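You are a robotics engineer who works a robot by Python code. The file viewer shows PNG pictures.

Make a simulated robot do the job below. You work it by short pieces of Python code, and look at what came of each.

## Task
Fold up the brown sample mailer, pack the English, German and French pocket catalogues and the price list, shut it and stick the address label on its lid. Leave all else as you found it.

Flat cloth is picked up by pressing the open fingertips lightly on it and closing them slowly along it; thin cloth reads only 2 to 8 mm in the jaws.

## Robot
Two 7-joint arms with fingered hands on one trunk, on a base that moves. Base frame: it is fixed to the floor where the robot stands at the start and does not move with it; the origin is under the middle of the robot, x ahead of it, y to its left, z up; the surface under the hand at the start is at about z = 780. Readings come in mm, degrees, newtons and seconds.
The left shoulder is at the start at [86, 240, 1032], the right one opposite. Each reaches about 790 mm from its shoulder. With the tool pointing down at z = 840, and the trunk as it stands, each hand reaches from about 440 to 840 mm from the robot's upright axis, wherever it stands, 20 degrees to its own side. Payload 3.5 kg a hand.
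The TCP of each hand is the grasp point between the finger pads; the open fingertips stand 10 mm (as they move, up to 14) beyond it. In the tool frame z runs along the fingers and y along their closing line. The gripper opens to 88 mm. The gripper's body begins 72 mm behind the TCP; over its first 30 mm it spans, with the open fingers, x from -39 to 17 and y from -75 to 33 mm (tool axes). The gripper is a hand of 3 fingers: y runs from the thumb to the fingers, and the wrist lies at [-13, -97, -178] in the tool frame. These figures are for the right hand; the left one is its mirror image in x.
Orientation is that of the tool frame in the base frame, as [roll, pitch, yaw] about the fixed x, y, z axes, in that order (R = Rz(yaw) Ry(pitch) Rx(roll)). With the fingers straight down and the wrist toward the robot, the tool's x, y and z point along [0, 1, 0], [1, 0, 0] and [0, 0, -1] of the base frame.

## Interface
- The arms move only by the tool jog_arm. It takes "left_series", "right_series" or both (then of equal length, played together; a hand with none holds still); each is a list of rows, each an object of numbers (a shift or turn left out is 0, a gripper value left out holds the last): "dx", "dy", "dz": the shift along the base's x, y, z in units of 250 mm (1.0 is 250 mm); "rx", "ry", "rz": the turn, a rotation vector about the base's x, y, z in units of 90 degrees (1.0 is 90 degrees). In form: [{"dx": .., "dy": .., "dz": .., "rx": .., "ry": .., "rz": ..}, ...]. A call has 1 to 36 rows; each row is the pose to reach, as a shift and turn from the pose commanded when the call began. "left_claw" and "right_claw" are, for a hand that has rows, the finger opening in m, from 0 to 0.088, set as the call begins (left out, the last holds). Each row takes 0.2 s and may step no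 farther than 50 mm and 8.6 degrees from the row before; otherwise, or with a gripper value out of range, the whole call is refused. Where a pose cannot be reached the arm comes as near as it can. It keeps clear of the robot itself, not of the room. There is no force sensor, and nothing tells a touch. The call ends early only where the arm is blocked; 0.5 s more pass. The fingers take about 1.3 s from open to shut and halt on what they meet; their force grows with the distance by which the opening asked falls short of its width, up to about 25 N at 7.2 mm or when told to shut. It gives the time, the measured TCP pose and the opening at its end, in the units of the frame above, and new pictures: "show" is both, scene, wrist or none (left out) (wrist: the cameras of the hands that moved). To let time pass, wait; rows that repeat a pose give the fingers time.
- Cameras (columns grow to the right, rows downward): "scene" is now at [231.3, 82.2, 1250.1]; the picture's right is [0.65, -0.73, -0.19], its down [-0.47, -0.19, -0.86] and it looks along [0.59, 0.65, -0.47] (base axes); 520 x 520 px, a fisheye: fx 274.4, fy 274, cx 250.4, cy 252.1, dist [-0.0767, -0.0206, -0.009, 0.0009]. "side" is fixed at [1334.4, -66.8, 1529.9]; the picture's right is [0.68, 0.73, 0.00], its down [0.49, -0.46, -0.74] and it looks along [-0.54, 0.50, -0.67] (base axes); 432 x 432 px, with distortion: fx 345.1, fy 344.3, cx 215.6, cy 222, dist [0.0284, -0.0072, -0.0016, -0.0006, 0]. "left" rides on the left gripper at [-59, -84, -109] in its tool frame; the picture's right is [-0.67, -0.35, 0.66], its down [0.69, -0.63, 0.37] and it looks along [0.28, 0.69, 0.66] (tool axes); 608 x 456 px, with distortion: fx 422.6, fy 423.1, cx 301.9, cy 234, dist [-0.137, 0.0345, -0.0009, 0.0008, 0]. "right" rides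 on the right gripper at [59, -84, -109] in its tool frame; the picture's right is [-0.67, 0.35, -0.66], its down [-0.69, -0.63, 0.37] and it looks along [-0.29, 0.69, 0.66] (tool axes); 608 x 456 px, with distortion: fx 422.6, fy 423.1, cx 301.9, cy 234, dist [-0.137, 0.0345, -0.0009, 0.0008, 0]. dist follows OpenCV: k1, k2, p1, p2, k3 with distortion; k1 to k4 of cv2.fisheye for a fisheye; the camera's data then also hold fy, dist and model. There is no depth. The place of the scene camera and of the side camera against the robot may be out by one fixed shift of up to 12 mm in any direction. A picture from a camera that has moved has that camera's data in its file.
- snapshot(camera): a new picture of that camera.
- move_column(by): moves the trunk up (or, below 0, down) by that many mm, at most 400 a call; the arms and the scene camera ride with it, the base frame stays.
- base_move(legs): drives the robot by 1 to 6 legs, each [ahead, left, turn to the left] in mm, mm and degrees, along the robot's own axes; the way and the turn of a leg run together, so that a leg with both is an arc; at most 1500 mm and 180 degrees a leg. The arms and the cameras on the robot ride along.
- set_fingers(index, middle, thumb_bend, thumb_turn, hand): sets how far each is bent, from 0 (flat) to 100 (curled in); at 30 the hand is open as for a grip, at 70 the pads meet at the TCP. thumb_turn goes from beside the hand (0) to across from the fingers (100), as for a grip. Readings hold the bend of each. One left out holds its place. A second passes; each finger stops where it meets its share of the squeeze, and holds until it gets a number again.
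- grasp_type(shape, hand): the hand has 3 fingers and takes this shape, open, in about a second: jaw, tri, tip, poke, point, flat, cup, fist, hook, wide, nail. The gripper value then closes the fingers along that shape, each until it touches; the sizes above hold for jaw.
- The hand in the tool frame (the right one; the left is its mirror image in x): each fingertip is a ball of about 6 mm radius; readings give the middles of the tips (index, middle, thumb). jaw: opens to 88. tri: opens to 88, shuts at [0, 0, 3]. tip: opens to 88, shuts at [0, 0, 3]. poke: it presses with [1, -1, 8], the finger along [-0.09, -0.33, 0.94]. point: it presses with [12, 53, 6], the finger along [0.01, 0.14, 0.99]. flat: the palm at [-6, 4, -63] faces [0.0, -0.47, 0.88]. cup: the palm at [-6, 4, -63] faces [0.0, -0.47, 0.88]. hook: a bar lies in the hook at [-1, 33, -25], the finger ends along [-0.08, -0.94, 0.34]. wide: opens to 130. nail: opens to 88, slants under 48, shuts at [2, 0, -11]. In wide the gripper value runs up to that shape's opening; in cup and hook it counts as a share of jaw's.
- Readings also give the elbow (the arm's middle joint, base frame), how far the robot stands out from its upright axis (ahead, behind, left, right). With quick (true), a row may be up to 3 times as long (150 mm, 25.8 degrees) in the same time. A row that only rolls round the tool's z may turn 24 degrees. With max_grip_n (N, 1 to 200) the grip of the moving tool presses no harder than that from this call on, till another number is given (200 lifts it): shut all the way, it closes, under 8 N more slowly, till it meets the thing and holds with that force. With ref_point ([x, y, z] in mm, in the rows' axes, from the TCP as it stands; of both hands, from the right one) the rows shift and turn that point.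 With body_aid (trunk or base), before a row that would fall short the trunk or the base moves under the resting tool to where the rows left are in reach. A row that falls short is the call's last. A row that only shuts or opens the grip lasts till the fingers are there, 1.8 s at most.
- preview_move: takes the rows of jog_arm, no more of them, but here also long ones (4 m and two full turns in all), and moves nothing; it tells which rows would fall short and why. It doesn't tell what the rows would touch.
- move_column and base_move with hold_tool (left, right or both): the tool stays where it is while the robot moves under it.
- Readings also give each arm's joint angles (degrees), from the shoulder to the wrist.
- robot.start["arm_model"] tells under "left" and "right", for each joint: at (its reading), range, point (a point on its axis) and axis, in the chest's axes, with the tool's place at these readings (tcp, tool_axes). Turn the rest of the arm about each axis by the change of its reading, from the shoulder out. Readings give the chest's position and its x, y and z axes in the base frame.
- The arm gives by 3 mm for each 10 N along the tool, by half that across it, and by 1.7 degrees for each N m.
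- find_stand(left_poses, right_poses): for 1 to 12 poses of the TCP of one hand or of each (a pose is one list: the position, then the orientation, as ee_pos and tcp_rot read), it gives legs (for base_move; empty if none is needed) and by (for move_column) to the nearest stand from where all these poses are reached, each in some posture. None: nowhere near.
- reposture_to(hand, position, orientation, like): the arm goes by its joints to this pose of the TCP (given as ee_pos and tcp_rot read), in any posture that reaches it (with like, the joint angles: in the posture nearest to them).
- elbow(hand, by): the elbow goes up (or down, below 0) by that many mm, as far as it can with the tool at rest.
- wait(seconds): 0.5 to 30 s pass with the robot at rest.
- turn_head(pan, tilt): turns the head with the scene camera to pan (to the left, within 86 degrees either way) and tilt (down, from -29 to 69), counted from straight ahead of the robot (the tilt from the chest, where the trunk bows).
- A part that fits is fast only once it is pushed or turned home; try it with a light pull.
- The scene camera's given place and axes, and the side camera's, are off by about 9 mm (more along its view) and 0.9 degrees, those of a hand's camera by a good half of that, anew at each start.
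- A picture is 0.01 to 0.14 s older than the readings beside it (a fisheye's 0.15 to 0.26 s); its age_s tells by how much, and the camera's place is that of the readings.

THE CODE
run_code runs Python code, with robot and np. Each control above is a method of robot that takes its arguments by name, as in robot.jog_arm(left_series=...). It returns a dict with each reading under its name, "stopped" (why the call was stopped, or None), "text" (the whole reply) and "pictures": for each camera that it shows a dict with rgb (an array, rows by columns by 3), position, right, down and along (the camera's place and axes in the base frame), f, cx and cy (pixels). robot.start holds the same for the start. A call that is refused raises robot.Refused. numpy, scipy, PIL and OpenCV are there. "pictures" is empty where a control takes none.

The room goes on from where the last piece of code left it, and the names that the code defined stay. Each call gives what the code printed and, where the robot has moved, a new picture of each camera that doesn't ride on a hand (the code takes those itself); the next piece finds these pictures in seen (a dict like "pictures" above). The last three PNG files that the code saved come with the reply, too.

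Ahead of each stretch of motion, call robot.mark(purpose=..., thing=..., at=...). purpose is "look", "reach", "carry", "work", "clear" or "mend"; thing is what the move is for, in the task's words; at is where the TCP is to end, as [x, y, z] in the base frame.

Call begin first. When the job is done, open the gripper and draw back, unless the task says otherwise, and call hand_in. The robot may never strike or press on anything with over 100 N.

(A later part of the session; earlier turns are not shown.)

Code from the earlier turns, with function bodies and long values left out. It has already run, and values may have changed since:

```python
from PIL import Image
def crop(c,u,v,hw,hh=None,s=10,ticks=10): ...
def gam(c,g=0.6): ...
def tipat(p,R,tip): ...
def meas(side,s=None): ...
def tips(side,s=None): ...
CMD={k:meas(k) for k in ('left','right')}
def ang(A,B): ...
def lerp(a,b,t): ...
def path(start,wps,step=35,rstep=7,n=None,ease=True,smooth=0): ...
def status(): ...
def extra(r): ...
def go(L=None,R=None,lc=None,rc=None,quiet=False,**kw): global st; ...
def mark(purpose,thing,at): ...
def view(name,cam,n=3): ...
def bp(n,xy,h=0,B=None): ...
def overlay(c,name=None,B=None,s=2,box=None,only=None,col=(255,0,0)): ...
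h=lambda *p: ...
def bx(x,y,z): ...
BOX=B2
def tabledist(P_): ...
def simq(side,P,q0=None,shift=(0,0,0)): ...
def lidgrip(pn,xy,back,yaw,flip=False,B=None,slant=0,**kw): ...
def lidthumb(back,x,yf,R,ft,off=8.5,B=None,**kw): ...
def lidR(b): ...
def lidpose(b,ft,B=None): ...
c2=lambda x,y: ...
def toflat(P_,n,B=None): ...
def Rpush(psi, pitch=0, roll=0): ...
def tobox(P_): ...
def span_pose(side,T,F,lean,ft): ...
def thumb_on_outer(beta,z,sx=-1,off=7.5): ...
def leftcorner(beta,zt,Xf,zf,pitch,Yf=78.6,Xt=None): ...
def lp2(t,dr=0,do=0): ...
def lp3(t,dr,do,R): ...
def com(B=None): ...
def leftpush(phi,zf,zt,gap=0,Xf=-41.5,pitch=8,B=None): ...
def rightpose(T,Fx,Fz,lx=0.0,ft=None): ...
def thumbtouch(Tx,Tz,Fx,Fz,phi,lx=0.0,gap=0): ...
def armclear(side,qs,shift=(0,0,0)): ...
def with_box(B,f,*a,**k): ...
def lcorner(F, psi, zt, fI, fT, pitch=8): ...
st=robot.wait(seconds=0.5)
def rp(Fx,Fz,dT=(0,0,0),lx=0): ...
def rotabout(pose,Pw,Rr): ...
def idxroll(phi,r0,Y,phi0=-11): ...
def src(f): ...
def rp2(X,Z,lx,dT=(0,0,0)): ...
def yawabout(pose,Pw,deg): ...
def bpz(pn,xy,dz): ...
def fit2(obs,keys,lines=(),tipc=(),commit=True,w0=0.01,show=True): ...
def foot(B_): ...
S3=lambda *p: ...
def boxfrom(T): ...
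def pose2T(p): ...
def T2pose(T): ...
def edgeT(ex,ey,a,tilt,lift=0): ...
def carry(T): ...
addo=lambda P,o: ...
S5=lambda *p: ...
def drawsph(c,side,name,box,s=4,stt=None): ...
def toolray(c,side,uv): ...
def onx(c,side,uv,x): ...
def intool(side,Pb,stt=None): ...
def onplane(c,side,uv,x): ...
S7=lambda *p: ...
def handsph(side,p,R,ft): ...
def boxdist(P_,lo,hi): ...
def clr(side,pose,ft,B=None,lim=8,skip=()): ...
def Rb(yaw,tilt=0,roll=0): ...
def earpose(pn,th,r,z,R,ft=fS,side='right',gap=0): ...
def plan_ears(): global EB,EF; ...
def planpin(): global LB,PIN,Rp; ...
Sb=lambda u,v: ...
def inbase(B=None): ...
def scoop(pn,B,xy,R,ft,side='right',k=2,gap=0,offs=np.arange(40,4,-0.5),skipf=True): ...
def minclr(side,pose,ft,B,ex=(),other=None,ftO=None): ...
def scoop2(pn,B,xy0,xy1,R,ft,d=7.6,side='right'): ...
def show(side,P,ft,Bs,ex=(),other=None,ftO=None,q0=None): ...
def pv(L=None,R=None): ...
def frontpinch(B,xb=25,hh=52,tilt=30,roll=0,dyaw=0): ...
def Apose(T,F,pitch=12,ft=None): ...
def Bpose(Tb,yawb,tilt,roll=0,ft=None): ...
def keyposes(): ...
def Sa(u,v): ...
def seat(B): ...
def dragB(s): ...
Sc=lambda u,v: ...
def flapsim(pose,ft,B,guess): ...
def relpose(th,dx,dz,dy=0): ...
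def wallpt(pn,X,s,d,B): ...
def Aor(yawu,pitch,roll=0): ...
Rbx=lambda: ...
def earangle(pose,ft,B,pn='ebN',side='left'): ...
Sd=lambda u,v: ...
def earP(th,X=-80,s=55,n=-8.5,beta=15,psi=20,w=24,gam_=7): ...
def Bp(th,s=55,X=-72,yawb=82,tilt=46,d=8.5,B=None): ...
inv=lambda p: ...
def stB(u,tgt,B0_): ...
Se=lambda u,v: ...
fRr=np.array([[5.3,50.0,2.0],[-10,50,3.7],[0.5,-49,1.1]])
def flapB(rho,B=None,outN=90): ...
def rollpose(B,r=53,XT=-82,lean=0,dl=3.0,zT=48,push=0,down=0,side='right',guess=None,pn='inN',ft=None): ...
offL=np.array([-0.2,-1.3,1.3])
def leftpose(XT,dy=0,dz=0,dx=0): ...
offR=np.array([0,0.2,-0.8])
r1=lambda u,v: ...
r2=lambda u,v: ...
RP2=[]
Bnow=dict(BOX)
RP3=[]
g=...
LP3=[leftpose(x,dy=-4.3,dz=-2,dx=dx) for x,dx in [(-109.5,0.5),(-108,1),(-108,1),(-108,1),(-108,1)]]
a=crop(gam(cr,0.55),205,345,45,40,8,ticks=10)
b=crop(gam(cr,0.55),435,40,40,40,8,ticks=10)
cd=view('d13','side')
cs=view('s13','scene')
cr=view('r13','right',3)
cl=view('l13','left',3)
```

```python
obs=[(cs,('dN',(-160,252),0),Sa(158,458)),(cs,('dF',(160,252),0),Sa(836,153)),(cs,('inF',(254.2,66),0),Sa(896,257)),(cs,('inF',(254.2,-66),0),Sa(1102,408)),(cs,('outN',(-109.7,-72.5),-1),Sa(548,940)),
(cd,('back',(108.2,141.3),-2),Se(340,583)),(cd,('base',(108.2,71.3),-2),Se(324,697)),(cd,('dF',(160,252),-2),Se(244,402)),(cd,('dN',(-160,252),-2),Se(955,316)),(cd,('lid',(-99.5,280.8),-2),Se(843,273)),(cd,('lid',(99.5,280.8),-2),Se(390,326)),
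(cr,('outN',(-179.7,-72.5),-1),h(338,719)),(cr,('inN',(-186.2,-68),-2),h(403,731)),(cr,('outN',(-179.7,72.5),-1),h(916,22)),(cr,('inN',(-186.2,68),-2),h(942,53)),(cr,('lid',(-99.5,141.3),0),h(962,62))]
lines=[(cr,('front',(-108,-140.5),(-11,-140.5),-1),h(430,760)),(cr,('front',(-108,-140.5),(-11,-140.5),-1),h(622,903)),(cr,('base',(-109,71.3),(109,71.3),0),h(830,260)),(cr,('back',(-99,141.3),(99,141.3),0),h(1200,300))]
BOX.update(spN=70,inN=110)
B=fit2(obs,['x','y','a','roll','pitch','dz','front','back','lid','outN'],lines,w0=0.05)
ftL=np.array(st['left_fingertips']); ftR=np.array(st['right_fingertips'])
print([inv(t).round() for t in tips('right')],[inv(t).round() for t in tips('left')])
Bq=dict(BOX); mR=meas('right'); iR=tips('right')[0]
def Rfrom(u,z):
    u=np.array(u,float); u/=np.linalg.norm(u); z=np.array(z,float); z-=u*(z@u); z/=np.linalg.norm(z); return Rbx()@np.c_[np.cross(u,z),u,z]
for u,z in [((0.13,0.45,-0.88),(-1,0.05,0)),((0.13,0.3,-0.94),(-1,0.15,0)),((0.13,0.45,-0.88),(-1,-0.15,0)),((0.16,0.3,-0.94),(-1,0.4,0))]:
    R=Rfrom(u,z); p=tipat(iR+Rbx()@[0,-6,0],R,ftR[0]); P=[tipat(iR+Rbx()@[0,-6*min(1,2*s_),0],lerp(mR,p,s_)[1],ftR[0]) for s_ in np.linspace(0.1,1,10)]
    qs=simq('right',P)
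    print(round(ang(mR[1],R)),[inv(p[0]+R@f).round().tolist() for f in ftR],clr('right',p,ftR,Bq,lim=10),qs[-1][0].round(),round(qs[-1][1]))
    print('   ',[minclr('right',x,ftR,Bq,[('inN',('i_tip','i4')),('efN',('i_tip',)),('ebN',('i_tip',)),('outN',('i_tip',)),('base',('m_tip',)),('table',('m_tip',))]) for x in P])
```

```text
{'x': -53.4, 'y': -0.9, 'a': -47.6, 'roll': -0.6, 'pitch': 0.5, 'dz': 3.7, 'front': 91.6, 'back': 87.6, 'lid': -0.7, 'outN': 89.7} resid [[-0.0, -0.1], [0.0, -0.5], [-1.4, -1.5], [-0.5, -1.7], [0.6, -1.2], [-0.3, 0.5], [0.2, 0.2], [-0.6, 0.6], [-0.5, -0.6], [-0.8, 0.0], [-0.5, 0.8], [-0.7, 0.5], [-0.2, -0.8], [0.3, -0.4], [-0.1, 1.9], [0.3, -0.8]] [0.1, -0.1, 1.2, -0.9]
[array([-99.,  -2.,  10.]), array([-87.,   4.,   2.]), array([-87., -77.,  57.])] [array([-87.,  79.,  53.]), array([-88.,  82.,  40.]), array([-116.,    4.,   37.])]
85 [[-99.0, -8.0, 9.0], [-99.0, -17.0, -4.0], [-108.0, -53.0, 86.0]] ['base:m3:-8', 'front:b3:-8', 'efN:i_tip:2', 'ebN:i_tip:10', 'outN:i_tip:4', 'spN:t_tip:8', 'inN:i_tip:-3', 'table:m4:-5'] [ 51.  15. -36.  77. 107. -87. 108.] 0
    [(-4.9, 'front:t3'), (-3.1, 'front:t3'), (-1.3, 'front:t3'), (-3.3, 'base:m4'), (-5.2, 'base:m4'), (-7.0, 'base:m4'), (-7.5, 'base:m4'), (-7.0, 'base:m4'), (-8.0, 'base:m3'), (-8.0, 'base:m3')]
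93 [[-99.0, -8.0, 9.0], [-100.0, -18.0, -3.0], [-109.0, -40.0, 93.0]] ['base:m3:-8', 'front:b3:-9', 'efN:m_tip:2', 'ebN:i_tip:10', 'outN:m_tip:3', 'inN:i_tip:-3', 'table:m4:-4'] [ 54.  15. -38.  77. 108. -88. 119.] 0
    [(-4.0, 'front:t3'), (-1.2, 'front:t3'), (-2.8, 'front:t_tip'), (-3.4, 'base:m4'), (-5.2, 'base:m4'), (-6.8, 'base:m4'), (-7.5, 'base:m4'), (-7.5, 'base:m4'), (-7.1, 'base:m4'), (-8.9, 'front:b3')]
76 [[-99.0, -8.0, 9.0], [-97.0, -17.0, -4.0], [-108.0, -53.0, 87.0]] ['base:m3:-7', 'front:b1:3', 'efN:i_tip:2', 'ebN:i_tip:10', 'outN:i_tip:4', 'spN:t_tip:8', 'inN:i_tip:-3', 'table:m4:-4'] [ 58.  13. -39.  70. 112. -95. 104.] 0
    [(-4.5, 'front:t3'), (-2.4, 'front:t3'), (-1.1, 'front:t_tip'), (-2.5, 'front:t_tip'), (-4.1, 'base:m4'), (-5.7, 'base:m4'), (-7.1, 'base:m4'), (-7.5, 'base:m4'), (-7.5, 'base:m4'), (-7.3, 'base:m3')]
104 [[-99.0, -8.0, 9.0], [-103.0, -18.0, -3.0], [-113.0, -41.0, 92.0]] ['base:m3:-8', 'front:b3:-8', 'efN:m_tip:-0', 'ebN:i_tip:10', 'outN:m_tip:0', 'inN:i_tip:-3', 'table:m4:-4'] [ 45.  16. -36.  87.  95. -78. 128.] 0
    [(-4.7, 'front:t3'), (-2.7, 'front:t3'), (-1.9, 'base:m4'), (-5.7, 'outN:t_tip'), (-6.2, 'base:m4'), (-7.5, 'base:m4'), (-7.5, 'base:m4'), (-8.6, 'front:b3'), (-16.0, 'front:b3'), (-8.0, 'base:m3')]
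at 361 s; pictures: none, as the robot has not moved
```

```python
Bq=dict(BOX,dz=1.0,roll=0,pitch=0)
fq=np.array([[4.5,42,3.6],[-9.5,32,4],[0.5,-58,-3]]); fq2=fq.copy(); fq2[2]=[0.5,-24,2.7]
ex=[('inN',('i_tip','i4','m_tip')),('efN',('i_tip','m_tip')),('ebN',('i_tip',)),('outN',('i_tip','m_tip'))]
for uy,zy in [(0.1,-0.1),(0.2,-0.1),(0.2,-0.2),(0.3,-0.2),(0.3,-0.3),(0.2,-0.3)]:
    from scipy.optimize import brentq
    def tX(b):
        R=Rfrom((b,uy,-1),(-1,zy,0)); p=tipat(iR+Rbx()@[1,-6,0],R,fq[0]); a,c_=tobox(p[0]+R@fq[2]),tobox(p[0]+R@fq2[2]); return a+(c_-a)*(79-a[2])/(c_[2]-a[2])
    b=brentq(lambda b:tX(b)[0]+105,-0.2,0.4); R=Rfrom((b,uy,-1),(-1,zy,0)); p=tipat(iR+Rbx()@[1,-6,0],R,fq[0])
    P=[tipat(iR+Rbx()@[s_,-6*min(1,2*s_),0],lerp(mR,p,s_)[1],fq[0]) for s_ in np.linspace(0.1,1,10)]; qs=simq('right',P)
    print(uy,zy,round(b,3),round(ang(mR[1],R)),tX(b).round(),[tobox(p[0]+R@f).round().tolist() for f in fq],qs[-1][0].round(),round(qs[-1][1]))
    print('   ',[minclr('right',x,fq,Bq,ex,meas('left'),ftL) for x in P])
```

```text
0.1 -0.1 0.124 87 [-105.  -19.   79.] [[-98.0, -8.0, 14.0], [-98.0, -23.0, 23.0], [-104.0, -21.0, 113.0]] [  70.    9.  -44.   50.  127. -108.  119.] 0
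    [(2.3, 'inN:i3'), (4.9, 'inN:i3'), (7.1, 'base:i_tip'), (7.1, 'base:i_tip'), (7.1, 'base:i_tip'), (7.1, 'base:i_tip'), (7.1, 'base:i_tip'), (7.1, 'base:i_tip'), (7.1, 'base:i_tip'), (7.1, 'base:i_tip')]
0.2 -0.1 0.127 84 [-105.  -25.   79.] [[-98.0, -8.0, 14.0], [-98.0, -24.0, 21.0], [-104.0, -31.0, 112.0]] [  67.   11.  -43.   57.  123. -104.  116.] 0
    [(2.4, 'inN:i3'), (5.0, 'inN:i3'), (7.1, 'base:i_tip'), (7.1, 'base:i_tip'), (7.1, 'base:i_tip'), (7.1, 'base:i_tip'), (7.1, 'base:i_tip'), (7.1, 'base:i_tip'), (7.1, 'base:i_tip'), (7.1, 'base:i_tip')]
0.2 -0.2 0.133 80 [-105.  -25.   79.] [[-98.0, -8.0, 14.0], [-97.0, -24.0, 21.0], [-104.0, -30.0, 112.0]] [  71.    8.  -44.   50.  126. -109.  112.] 0
    [(2.2, 'inN:i3'), (4.6, 'inN:i3'), (7.0, 'inN:i3'), (7.1, 'base:i_tip'), (7.1, 'base:i_tip'), (7.1, 'base:i_tip'), (7.1, 'base:i_tip'), (7.1, 'base:i_tip'), (7.1, 'base:i_tip'), (7.1, 'base:i_tip')]
0.3 -0.2 0.137 78 [-105.  -31.   79.] [[-98.0, -8.0, 14.0], [-97.0, -24.0, 20.0], [-104.0, -39.0, 109.0]] [  67.   11.  -43.   57.  122. -104.  109.] 0
    [(2.2, 'inN:i3'), (4.7, 'inN:i3'), (7.1, 'base:i_tip'), (7.1, 'base:i_tip'), (7.1, 'base:i_tip'), (7.1, 'base:i_tip'), (7.1, 'base:i_tip'), (7.1, 'base:i_tip'), (7.1, 'base:i_tip'), (7.1, 'base:i_tip')]
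0.3 -0.3 0.142 73 [-105.  -31.   79.] [[-98.0, -8.0, 14.0], [-96.0, -24.0, 20.0], [-104.0, -39.0, 109.0]] [  70.    8.  -43.   51.  124. -109.  106.] 0
    [(2.0, 'inN:i3'), (4.3, 'inN:i3'), (6.6, 'inN:i3'), (7.1, 'base:i_tip'), (7.1, 'base:i_tip'), (7.1, 'base:i_tip'), (7.1, 'base:i_tip'), (7.1, 'base:i_tip'), (7.1, 'base:i_tip'), (7.1, 'base:i_tip')]
0.2 -0.3 0.138 76 [-105.  -25.   79.] [[-98.0, -8.0, 14.0], [-96.0, -23.0, 22.0], [-104.0, -30.0, 112.0]] [  75.    5.  -44.   41.  128. -114.  108.] 0
    [(2.0, 'inN:i3'), (4.2, 'inN:i3'), (6.4, 'inN:i3'), (7.1, 'base:i_tip'), (7.1, 'base:i_tip'), (7.1, 'base:i_tip'), (7.1, 'base:i_tip'), (7.1, 'base:i_tip'), (7.1, 'base:i_tip'), (3.9, 'lid:cam')]
at 361 s; pictures: none, as the robot has not moved
```

```python
def fingers(side,**k):
    global st
    r=robot.set_fingers(hand=side,**k); st=r; extra(r); return r
uy,zy=0.28,-0.18
b=brentq(lambda b:tX(b)[0]+105,-0.2,0.4); Rtop=Rfrom((b,uy,-1),(-1,zy,0))
mark('work','sample mailer: press the top of the left wall down',iR)
fingers('right',middle=46); status()
ftR=np.array(st['right_fingertips']); iR=tips('right')[0]; ic=CMD['right'][0]+CMD['right'][1]@ftR[0]
print(tobox(iR),tobox(ic))
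tgt_=tobox(iR); tgt_[0]=min(tobox(ic)[0],tgt_[0]-5); tgt_[1]-=6; tgt_[2]-=0.5
ss=[0.05,0.14,0.24,0.34,0.44,0.54,0.64,0.74,0.84,0.94,1.0]
P=[tipat(ic+(bx(*tgt_)-ic)*min(1,2.2*s_),lerp(CMD['right'],(ic,Rtop),s_)[1],ftR[0]) for s_ in ss]
print(ang(CMD['right'][1],Rtop),[minclr('right',x,ftR,Bq,ex+[('inN',('i','m')),('efN',('i','m')),('outN',('i','m')),('ebN',('i',))]) for x in P]); t=pv(R=P); print(t)
if 'every row is in reach' in t and ang(CMD['right'][1],Rtop)<85:
    go(R=P)
    cr=view('r14','right',3); cs=view('s14','scene')
    print([inv(t).round(1) for t in tips('right')],[inv(t).round(1) for t in tips('left')])
    overlay(gam(cr,0.6),'c.png',Bq,2); overlay(gam(cs,0.7),'a.png',Bq,5,(120,122,350,322))
```

```text
left tcp [-90.1 106.5 829.5] off [-3.3  1.9  0.7] ang 1.2 w 71.0 q [ 33.  62. -62. 109.  97.  37.  19.] elbow [-418.  429.  972.]
    tips [[-52.3, 118.2, 838.8], [-51.6, 120.3, 825.7], [-126.3, 88.0, 824.0]] tool [[-4.6, 40.3, 2.8], [8.7, 40.0, 3.6], [-0.5, -40.9, 3.2]] [39.0, 39.0, 37.0, 99.0]
right tcp [-142.2   39.7  820.8] off [ 5.1 -4.6  2.5] ang 2.3 w 74.7 q [  72.    8.  -49.   69.   98. -111.   62.] elbow [-245. -242.  980.]
    tips [[-124.2, 68.2, 796.6], [-117.0, 55.8, 795.8], [-171.0, 10.2, 845.0]] tool [[4.9, 40.9, 4.7], [-9.1, 37.7, 4.0], [1.1, -47.8, 1.2]] [37.0, 42.0, 38.0, 97.0]
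[-98.8  -5.7  14.2] [-107.1   -6.9   11.5]
78.96956739231014 [(-2.4, 'front:t3'), (0.8, 'front:t3'), (-0.3, 'front:t_tip'), (-0.5, 'outN:t_tip'), (2.7, 'spN:t_tip'), (4.3, 'base:m_tip'), (4.5, 'base:m_tip'), (4.7, 'base:m4'), (4.3, 'base:m4'), (4.1, 'base:m4'), (4.1, 'base:m4')]
every row is in reach
  >> right joints allow a turn about the tool's z of: [30.0, -110.0]
left tcp [-90.5 107.7 830.4] off [-3.6  3.1  1.6] ang 1.3 w 67.4 q [ 33.  63. -62. 109.  97.  36.  20.] elbow [-418.  426.  971.]
    tips [[-51.8, 118.8, 840.1], [-52.0, 121.4, 826.4], [-124.8, 90.0, 826.3]] tool [[-5.2, 40.9, 3.5], [8.7, 40.0, 3.6], [-1.5, -38.7, 3.0]] [38.0, 39.0, 40.0, 98.0]
right tcp [-139.1   53.2  834.1] off [ 6.1 -6.9 -0.7] ang 1.8 w 68.7 q [  66.   13.  -45.   61.  122. -102.  113.] elbow [-252. -277.  961.]
    tips [[-124.8, 66.9, 797.6], [-136.8, 49.9, 803.5], [-152.9, 50.9, 874.1]] tool [[10.6, 39.8, 5.1], [-8.3, 29.7, 2.1], [-0.7, -42.4, 1.1]] [37.0, 49.0, 38.0, 99.0]
[array([-98.3,  -7.1,  10.6]), array([-93.9, -27.5,  16.3]), array([-106.1,  -39.5,   86.8])] [array([-87.8,  81.3,  54.1]), array([-89.7,  83.1,  40.5]), array([-115.6,    8.1,   39.4])]
at 365 s; pictures: scene, side, c.png, a.png
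```

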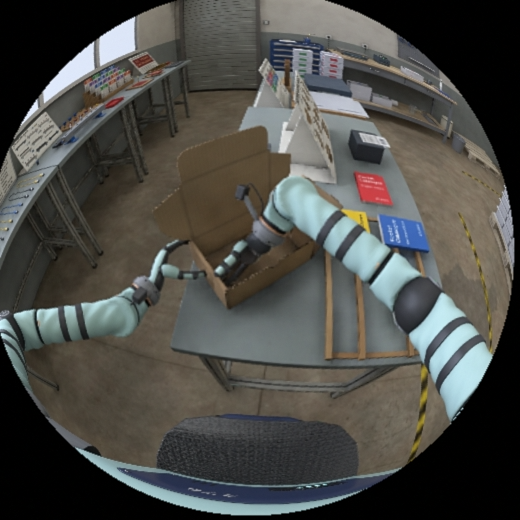

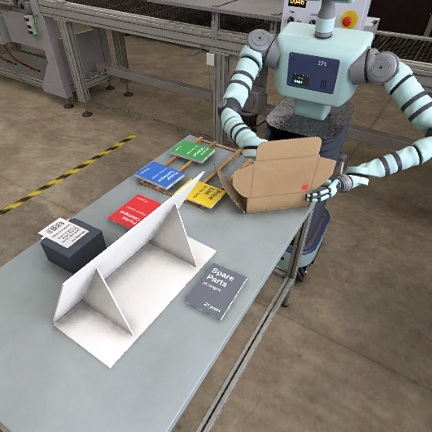

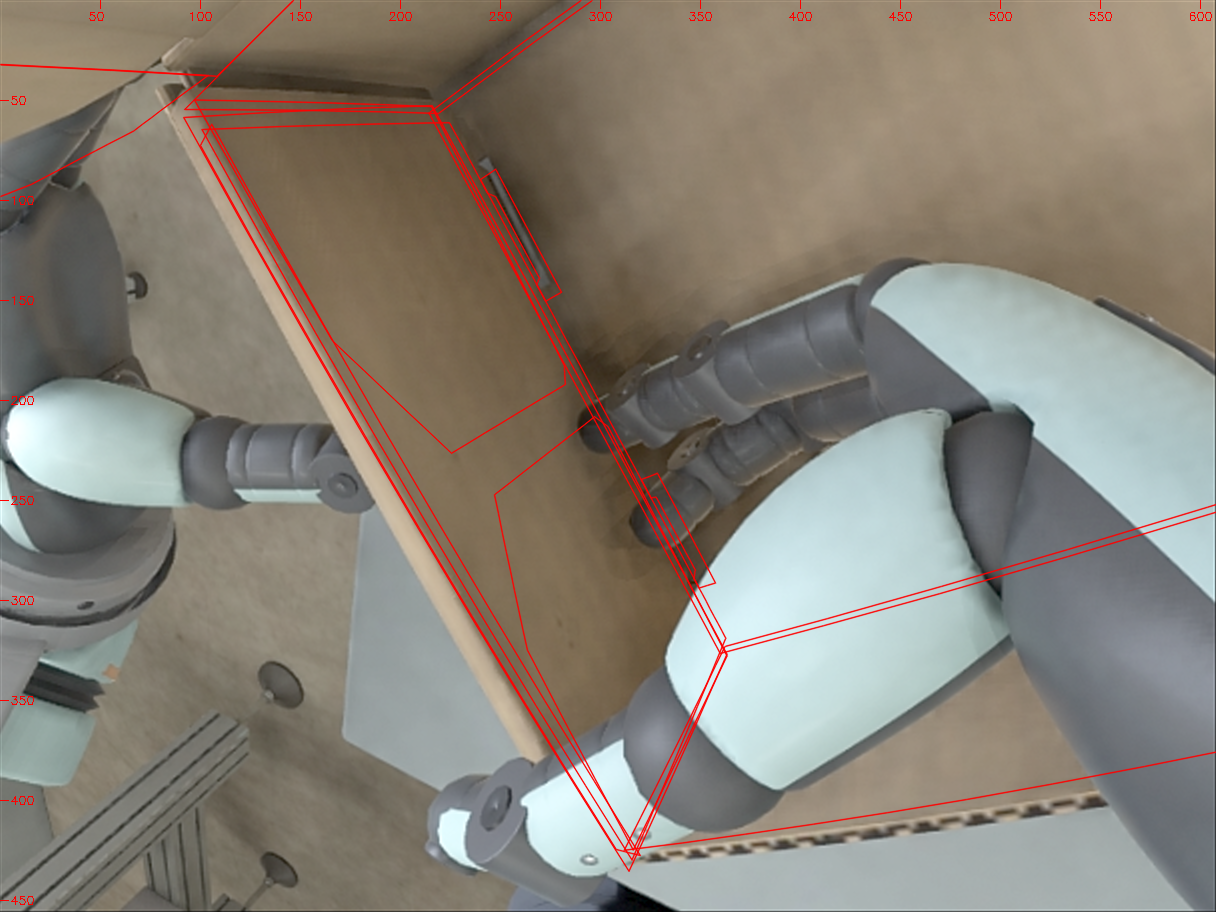

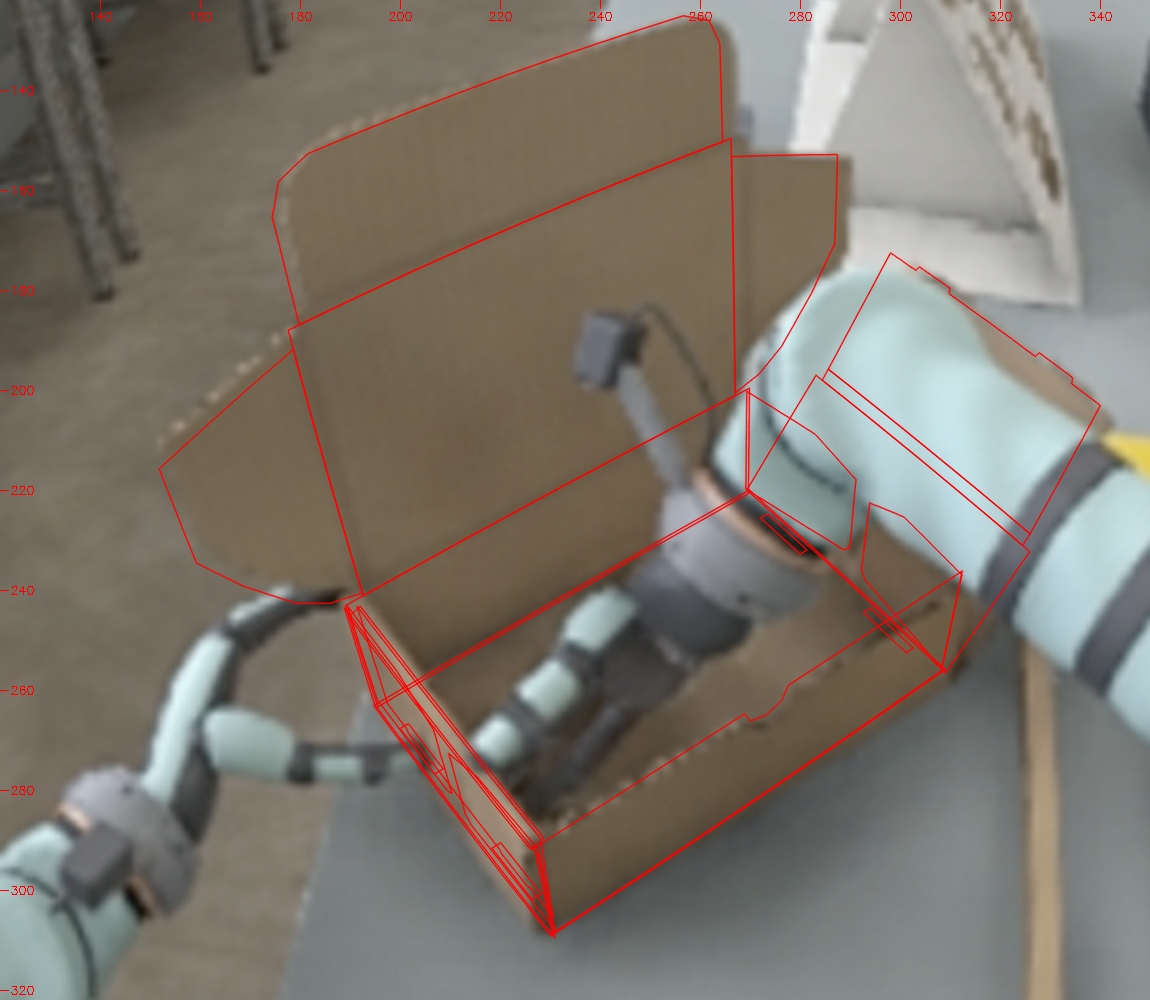

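```python
a=crop(gam(cr,0.5),255,105,50,60,8,ticks=10); b=crop(gam(cr,0.5),100,60,35,60,8,ticks=10)
Image.fromarray(np.hstack([a,b])).save('a.png')
obs=[(cr,('inN',(-254.2,66),-2),h(434,98)),(cr,('inN',(-186.2,68),-2),h(172,99)),(cr,('back',(-108.2,141.3),0),h(163,64)),(cs,('dN',(-160,252),0),Sa(160,445)),(cs,('dF',(160,252),0),Sa(851,157)),(cs,('outN',(-109.7,-72.5),-1),Sa(537,933)),(cs,('inF',(254.2,-66),0),Sa(1112,425)),(cs,('base',(109.7,-71.3),-2),Sa(950,682))]
lines=[(cr,('inN',(-186.2,68),(-186.2,-68),-2),h(545,760)),(cr,('front',(-108,-140.5),(-11,-140.5),-1),h(700,853)),(cr,('front',(-108,-140.5),(-11,-140.5),-1),h(1080,800)),(cr,('base',(-109,71.3),(109,71.3),0),h(560,5))]
B=fit2(obs,['x','y','a','roll','pitch','dz','front','back'],lines,w0=0.1)
print([inv(t).round(1) for t in tips('right')],[inv(t).round(1) for t in tips('left')],inv(bp('spN',(-186.2,-38),-2,BOX)))
overlay(gam(cr,0.6),'c.png',BOX,2);
```

```text
{'x': -56.0, 'y': 0.4, 'a': -50.1, 'roll': -0.1, 'pitch': 1.3, 'dz': 3.0, 'front': 91.1, 'back': 86.1} resid [[2.7, 2.4], [5.7, -2.3], [-5.0, 2.8], [-0.5, -1.8], [-0.3, 0.2], [-0.5, 0.4], [-0.4, -0.3], [-1.3, 0.9]] [-1.0, 0.6, -0.5, 3.8]
[array([-95.4, -10.1,  10.1]), array([-90.2, -30.2,  16. ]), array([-103. ,  -42. ,   86.4])] [array([-89.4,  79.1,  52.9]), array([-91.1,  80.7,  39.2]), array([-113.8,    4.7,   38.4])] [-104.4  -38.    72.2]
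at 365 s; pictures: a.png, c.png
```

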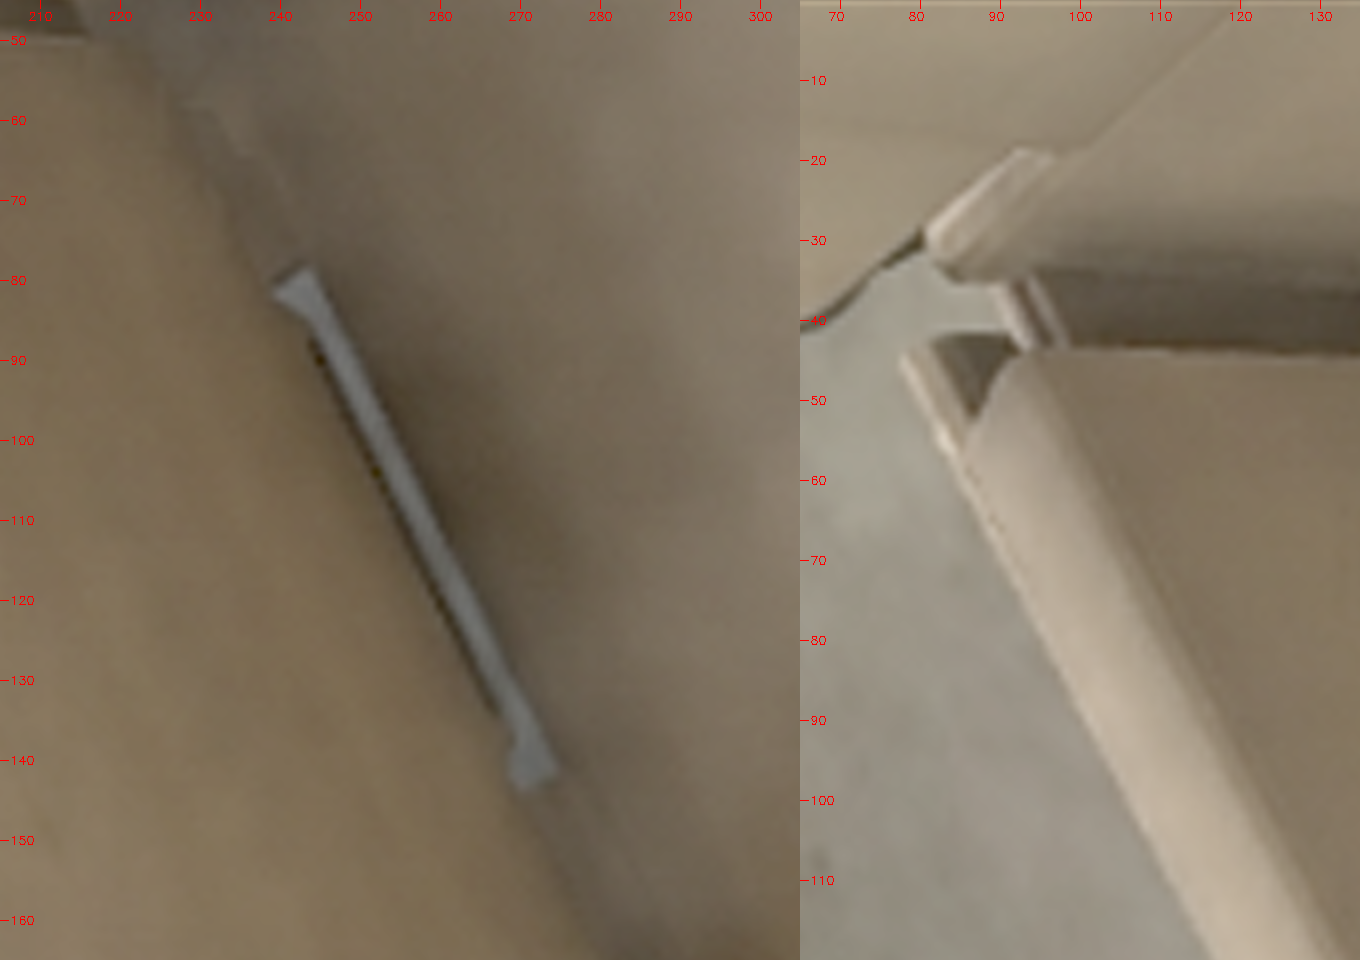

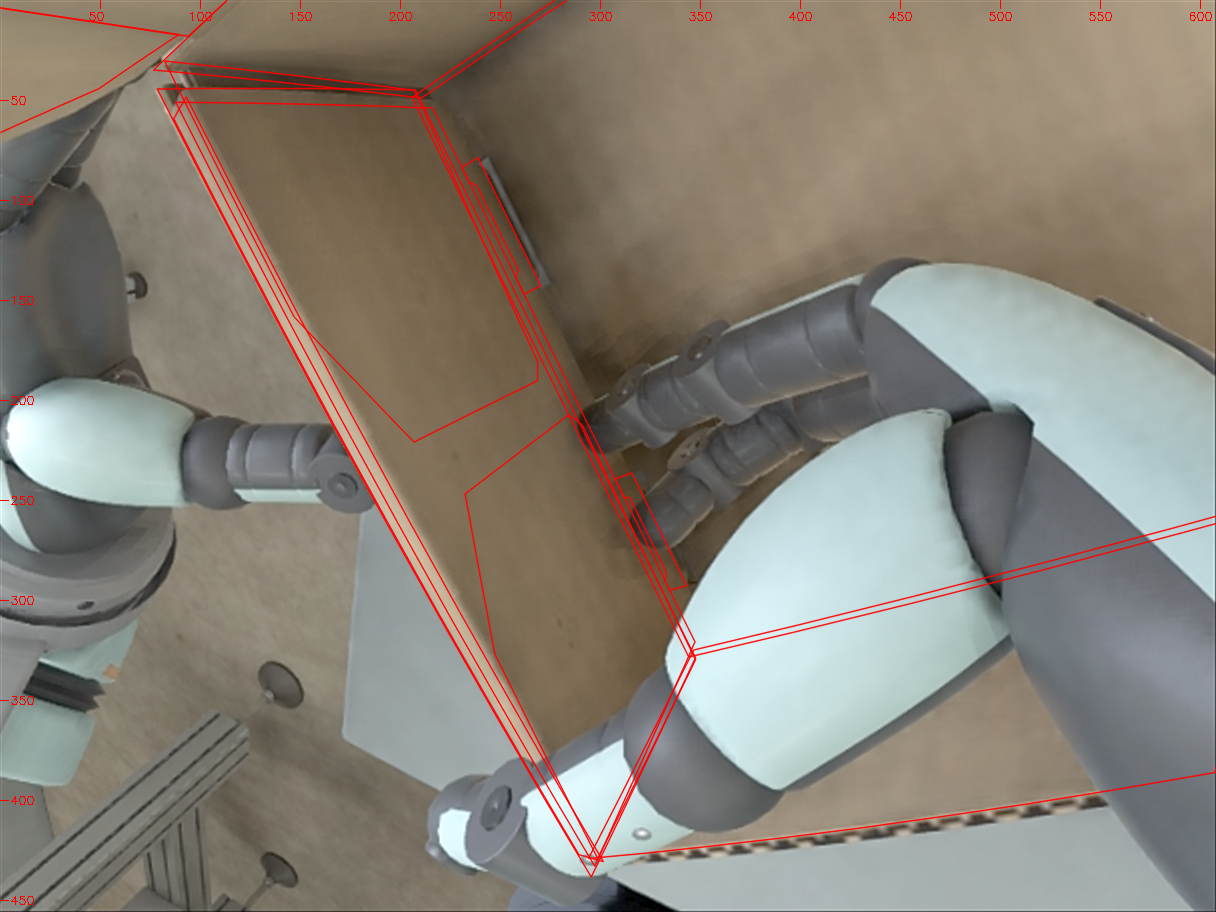

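```python
fingers('right',thumb_bend=62); status()
cr=view('r15','right',2)
a=crop(gam(cr,0.5),255,105,50,60,8,ticks=10); b=crop(gam(cr,0.5),100,60,35,60,8,ticks=10)
Image.fromarray(np.hstack([a,b])).save('a.png')
print([inv(t).round(1) for t in tips('right')])
PR=path(CMD['right'],[(CMD['right'][0]+[0,0,-10],CMD['right'][1])],n=5,ease=False); PL=path(CMD['left'],[(CMD['left'][0]+[0,0,-3],CMD['left'][1])],n=5,ease=False)
go(L=PL,R=PR,lc=62)
cr=view('r16','right',2)
print([inv(t).round(1) for t in tips('right')],[inv(t).round(1) for t in tips('left')])
a=crop(gam(cr,0.5),255,105,50,60,8,ticks=10); b=crop(gam(cr,0.5),100,60,35,60,8,ticks=10)
Image.fromarray(np.hstack([a,b])).save('b.png'); Image.fromarray(crop(gam(cr,0.6),304,228,304,228,2,ticks=50)).save('c.png')
```

```text
left tcp [-89.9 107.7 830. ] off [-3.1  3.1  1.2] ang 1.3 w 66.6 q [ 33.  63. -62. 109.  97.  36.  19.] elbow [-419.  426.  971.]
    tips [[-52.1, 118.8, 839.6], [-51.5, 121.6, 826.0], [-124.1, 91.0, 823.5]] tool [[-5.2, 40.1, 3.3], [8.7, 40.0, 3.6], [1.1, -38.5, 2.6]] [39.0, 39.0, 40.0, 99.0]
right tcp [-140.8   53.9  837.1] off [ 4.5 -6.1  2.3] ang 1.5 w 51.9 q [  67.   13.  -45.   61.  122. -103.  113.] elbow [-251. -276.  964.]
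    tips [[-125.0, 67.3, 796.7], [-139.3, 49.2, 805.3], [-150.1, 56.4, 857.0]] tool [[10.4, 44.0, 4.2], [-10.1, 30.5, 1.9], [1.0, -21.6, 4.8]] [34.0, 48.0, 64.0, 99.0]
[array([-95.8,  -9.9,   9.1]), array([-91.3, -32.6,  17.8]), array([-104.9,  -36.3,   69.3])]
  >> left joints allow a turn about the tool's z of: [300.0, -150.0]
  >> right joints allow a turn about the tool's z of: [30.0, -100.0]
left tcp [-90.2 106.7 829.5] off [-3.4  2.2  3.7] ang 1.2 w 62.3 q [ 33.  62. -62. 108.  96.  36.  20.] elbow [-414.  427.  969.]
    tips [[-54.8, 116.4, 839.0], [-54.0, 120.1, 825.8], [-126.2, 89.3, 823.7]] tool [[-5.5, 37.4, 3.7], [8.2, 37.8, 3.1], [0.2, -40.3, 2.4]] [41.0, 41.0, 41.0, 99.0]
right tcp [-137.4   54.9  829.9] off [ 7.9 -5.2  5.1] ang 2.6 w 54.5 q [  67.   12.  -45.   60.  120. -102.  112.] elbow [-249. -274.  962.]
    tips [[-123.8, 69.1, 797.2], [-136.4, 49.9, 802.5], [-148.8, 56.2, 859.1]] tool [[11.4, 35.9, 5.9], [-9.6, 26.1, 1.7], [1.0, -31.2, 3.3]] [39.0, 52.0, 46.0, 99.0]
[array([-96.5,  -7.9,   9.7]), array([-89.9, -29.9,  15.1]), array([-104. ,  -35.4,   71.3])] [array([-89.4,  75.4,  51.8]), array([-91.4,  78.3,  38.5]), array([-114.1,    3.2,   35.8])]
at 368 s; pictures: scene, side, a.png, b.png, c.png
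```

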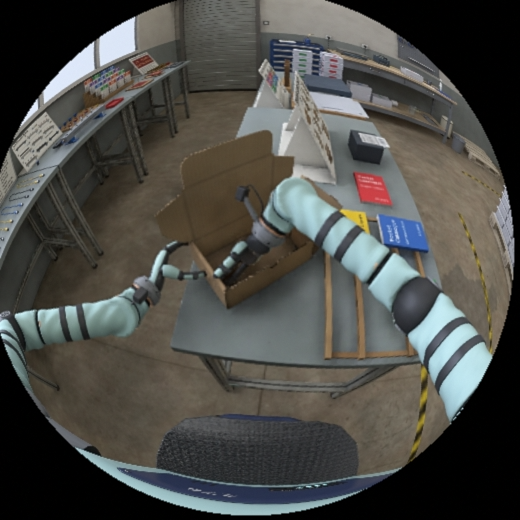

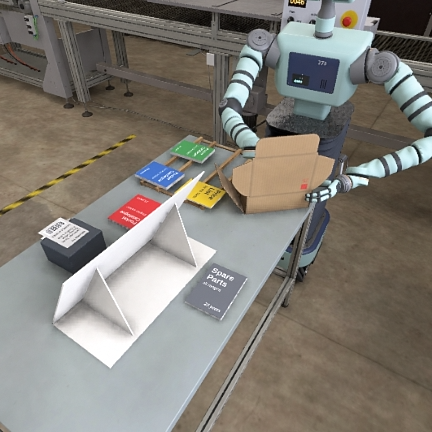

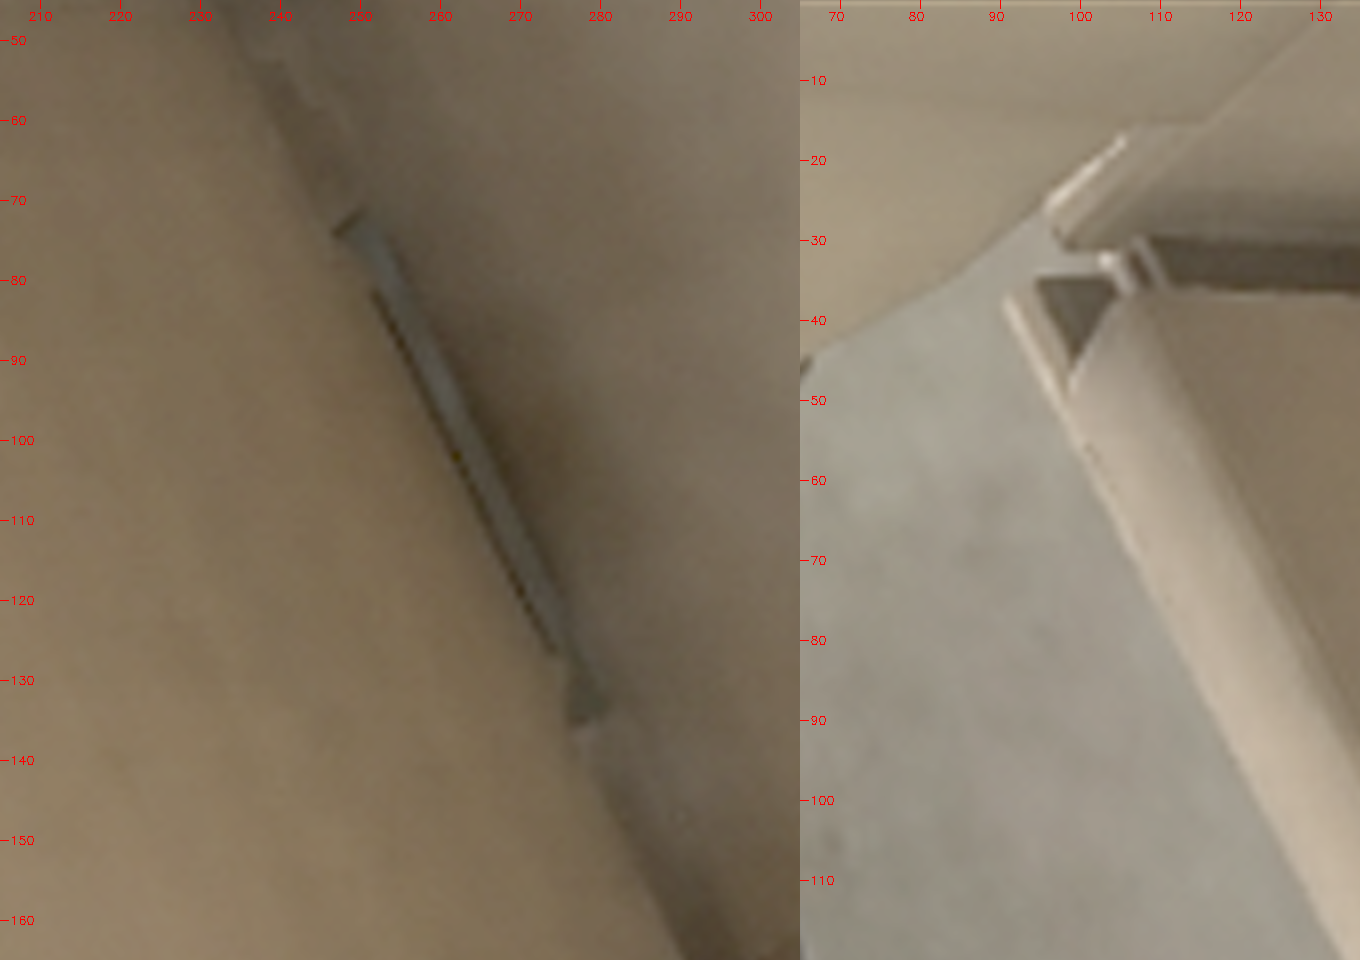

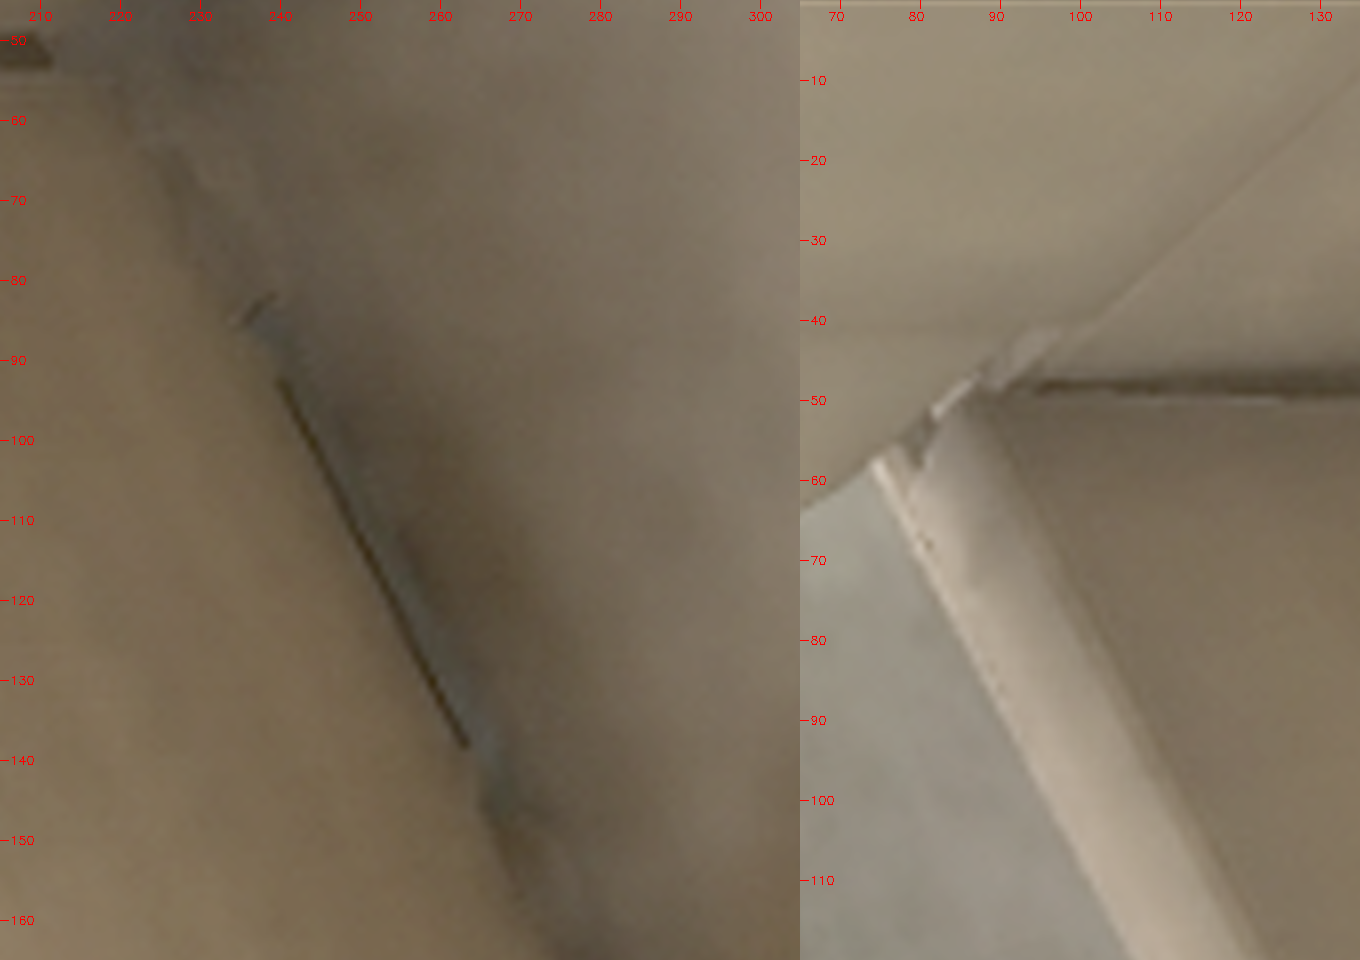

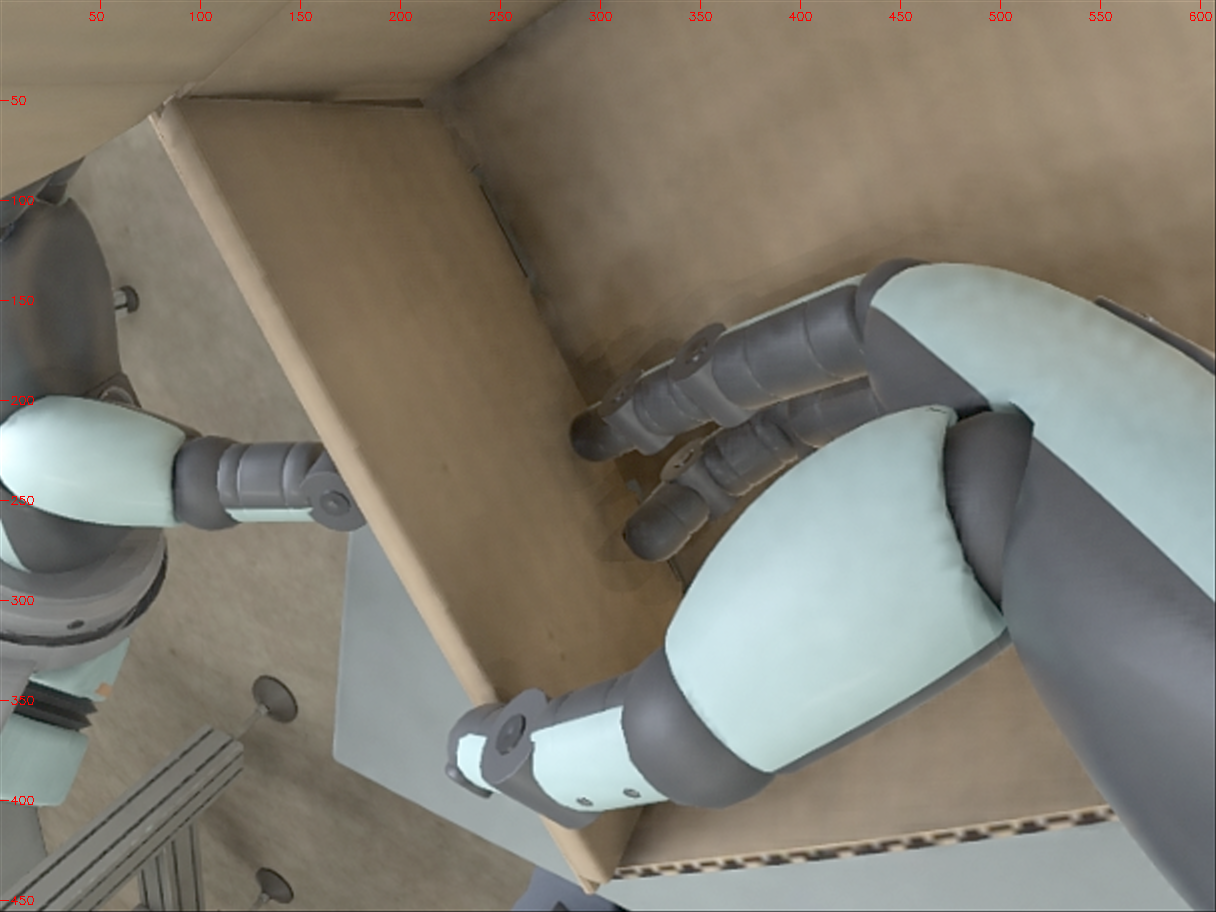

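```python
def spinefig(c,name,u=95,v=55,u2=255,v2=110):
    a=crop(gam(c,0.5),u2,v2,40,50,10,ticks=10); b=crop(gam(c,0.5),u,v,30,50,10,ticks=10); Image.fromarray(np.hstack([a,b])).save(name)
PR=path(CMD['right'],[(CMD['right'][0]+Rbx()@[6,0,-2.5],CMD['right'][1])],n=4,ease=False); PL=path(CMD['left'],[(CMD['left'][0]+Rbx()@[-2.5,0,1.5],CMD['left'][1])],n=4,ease=False)
go(L=PL,R=PR)
cr=view('r17','right',3)
print([inv(t).round(1) for t in tips('right')],[inv(t).round(1) for t in tips('left')])
spinefig(cr,'b.png'); Image.fromarray(crop(gam(cr,0.6),304,228,304,228,2,ticks=50)).save('c.png')
```

```text
>> left joints allow a turn about the tool's z of: [300.0, -150.0]
  >> right joints allow a turn about the tool's z of: [30.0, -100.0]
left tcp [-90.3 107.1 830. ] off [-1.9  0.6  2.7] ang 0.6 w 62.3 q [ 33.  62. -61. 108.  97.  37.  19.] elbow [-415.  426.  971.]
    tips [[-55.0, 117.1, 839.6], [-55.5, 121.8, 825.9], [-126.6, 90.3, 823.3]] tool [[-5.5, 37.4, 3.7], [8.9, 36.9, 1.7], [1.1, -40.5, 1.5]] [42.0, 42.0, 41.0, 99.0]
right tcp [-137.3   54.3  828.1] off [ 4.1 -1.1  5.8] ang 2.2 w 54.6 q [  67.   12.  -45.   59.  121. -102.  111.] elbow [-251. -273.  961.]
    tips [[-123.6, 70.1, 795.8], [-136.8, 49.5, 803.0], [-148.8, 55.6, 858.4]] tool [[12.6, 35.8, 6.4], [-9.3, 23.7, 1.7], [1.4, -32.2, 3.2]] [39.0, 54.0, 46.0, 99.0]
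[array([-97.1,  -7.1,   8.2]), array([-89.9, -30.4,  15.6]), array([-103.5,  -35.8,   70.6])] [array([-90. ,  75.6,  52.4]), array([-93.7,  78.2,  38.6]), array([-115.1,    3.5,   35.4])]
at 369 s; pictures: scene, side, b.png, c.png
```

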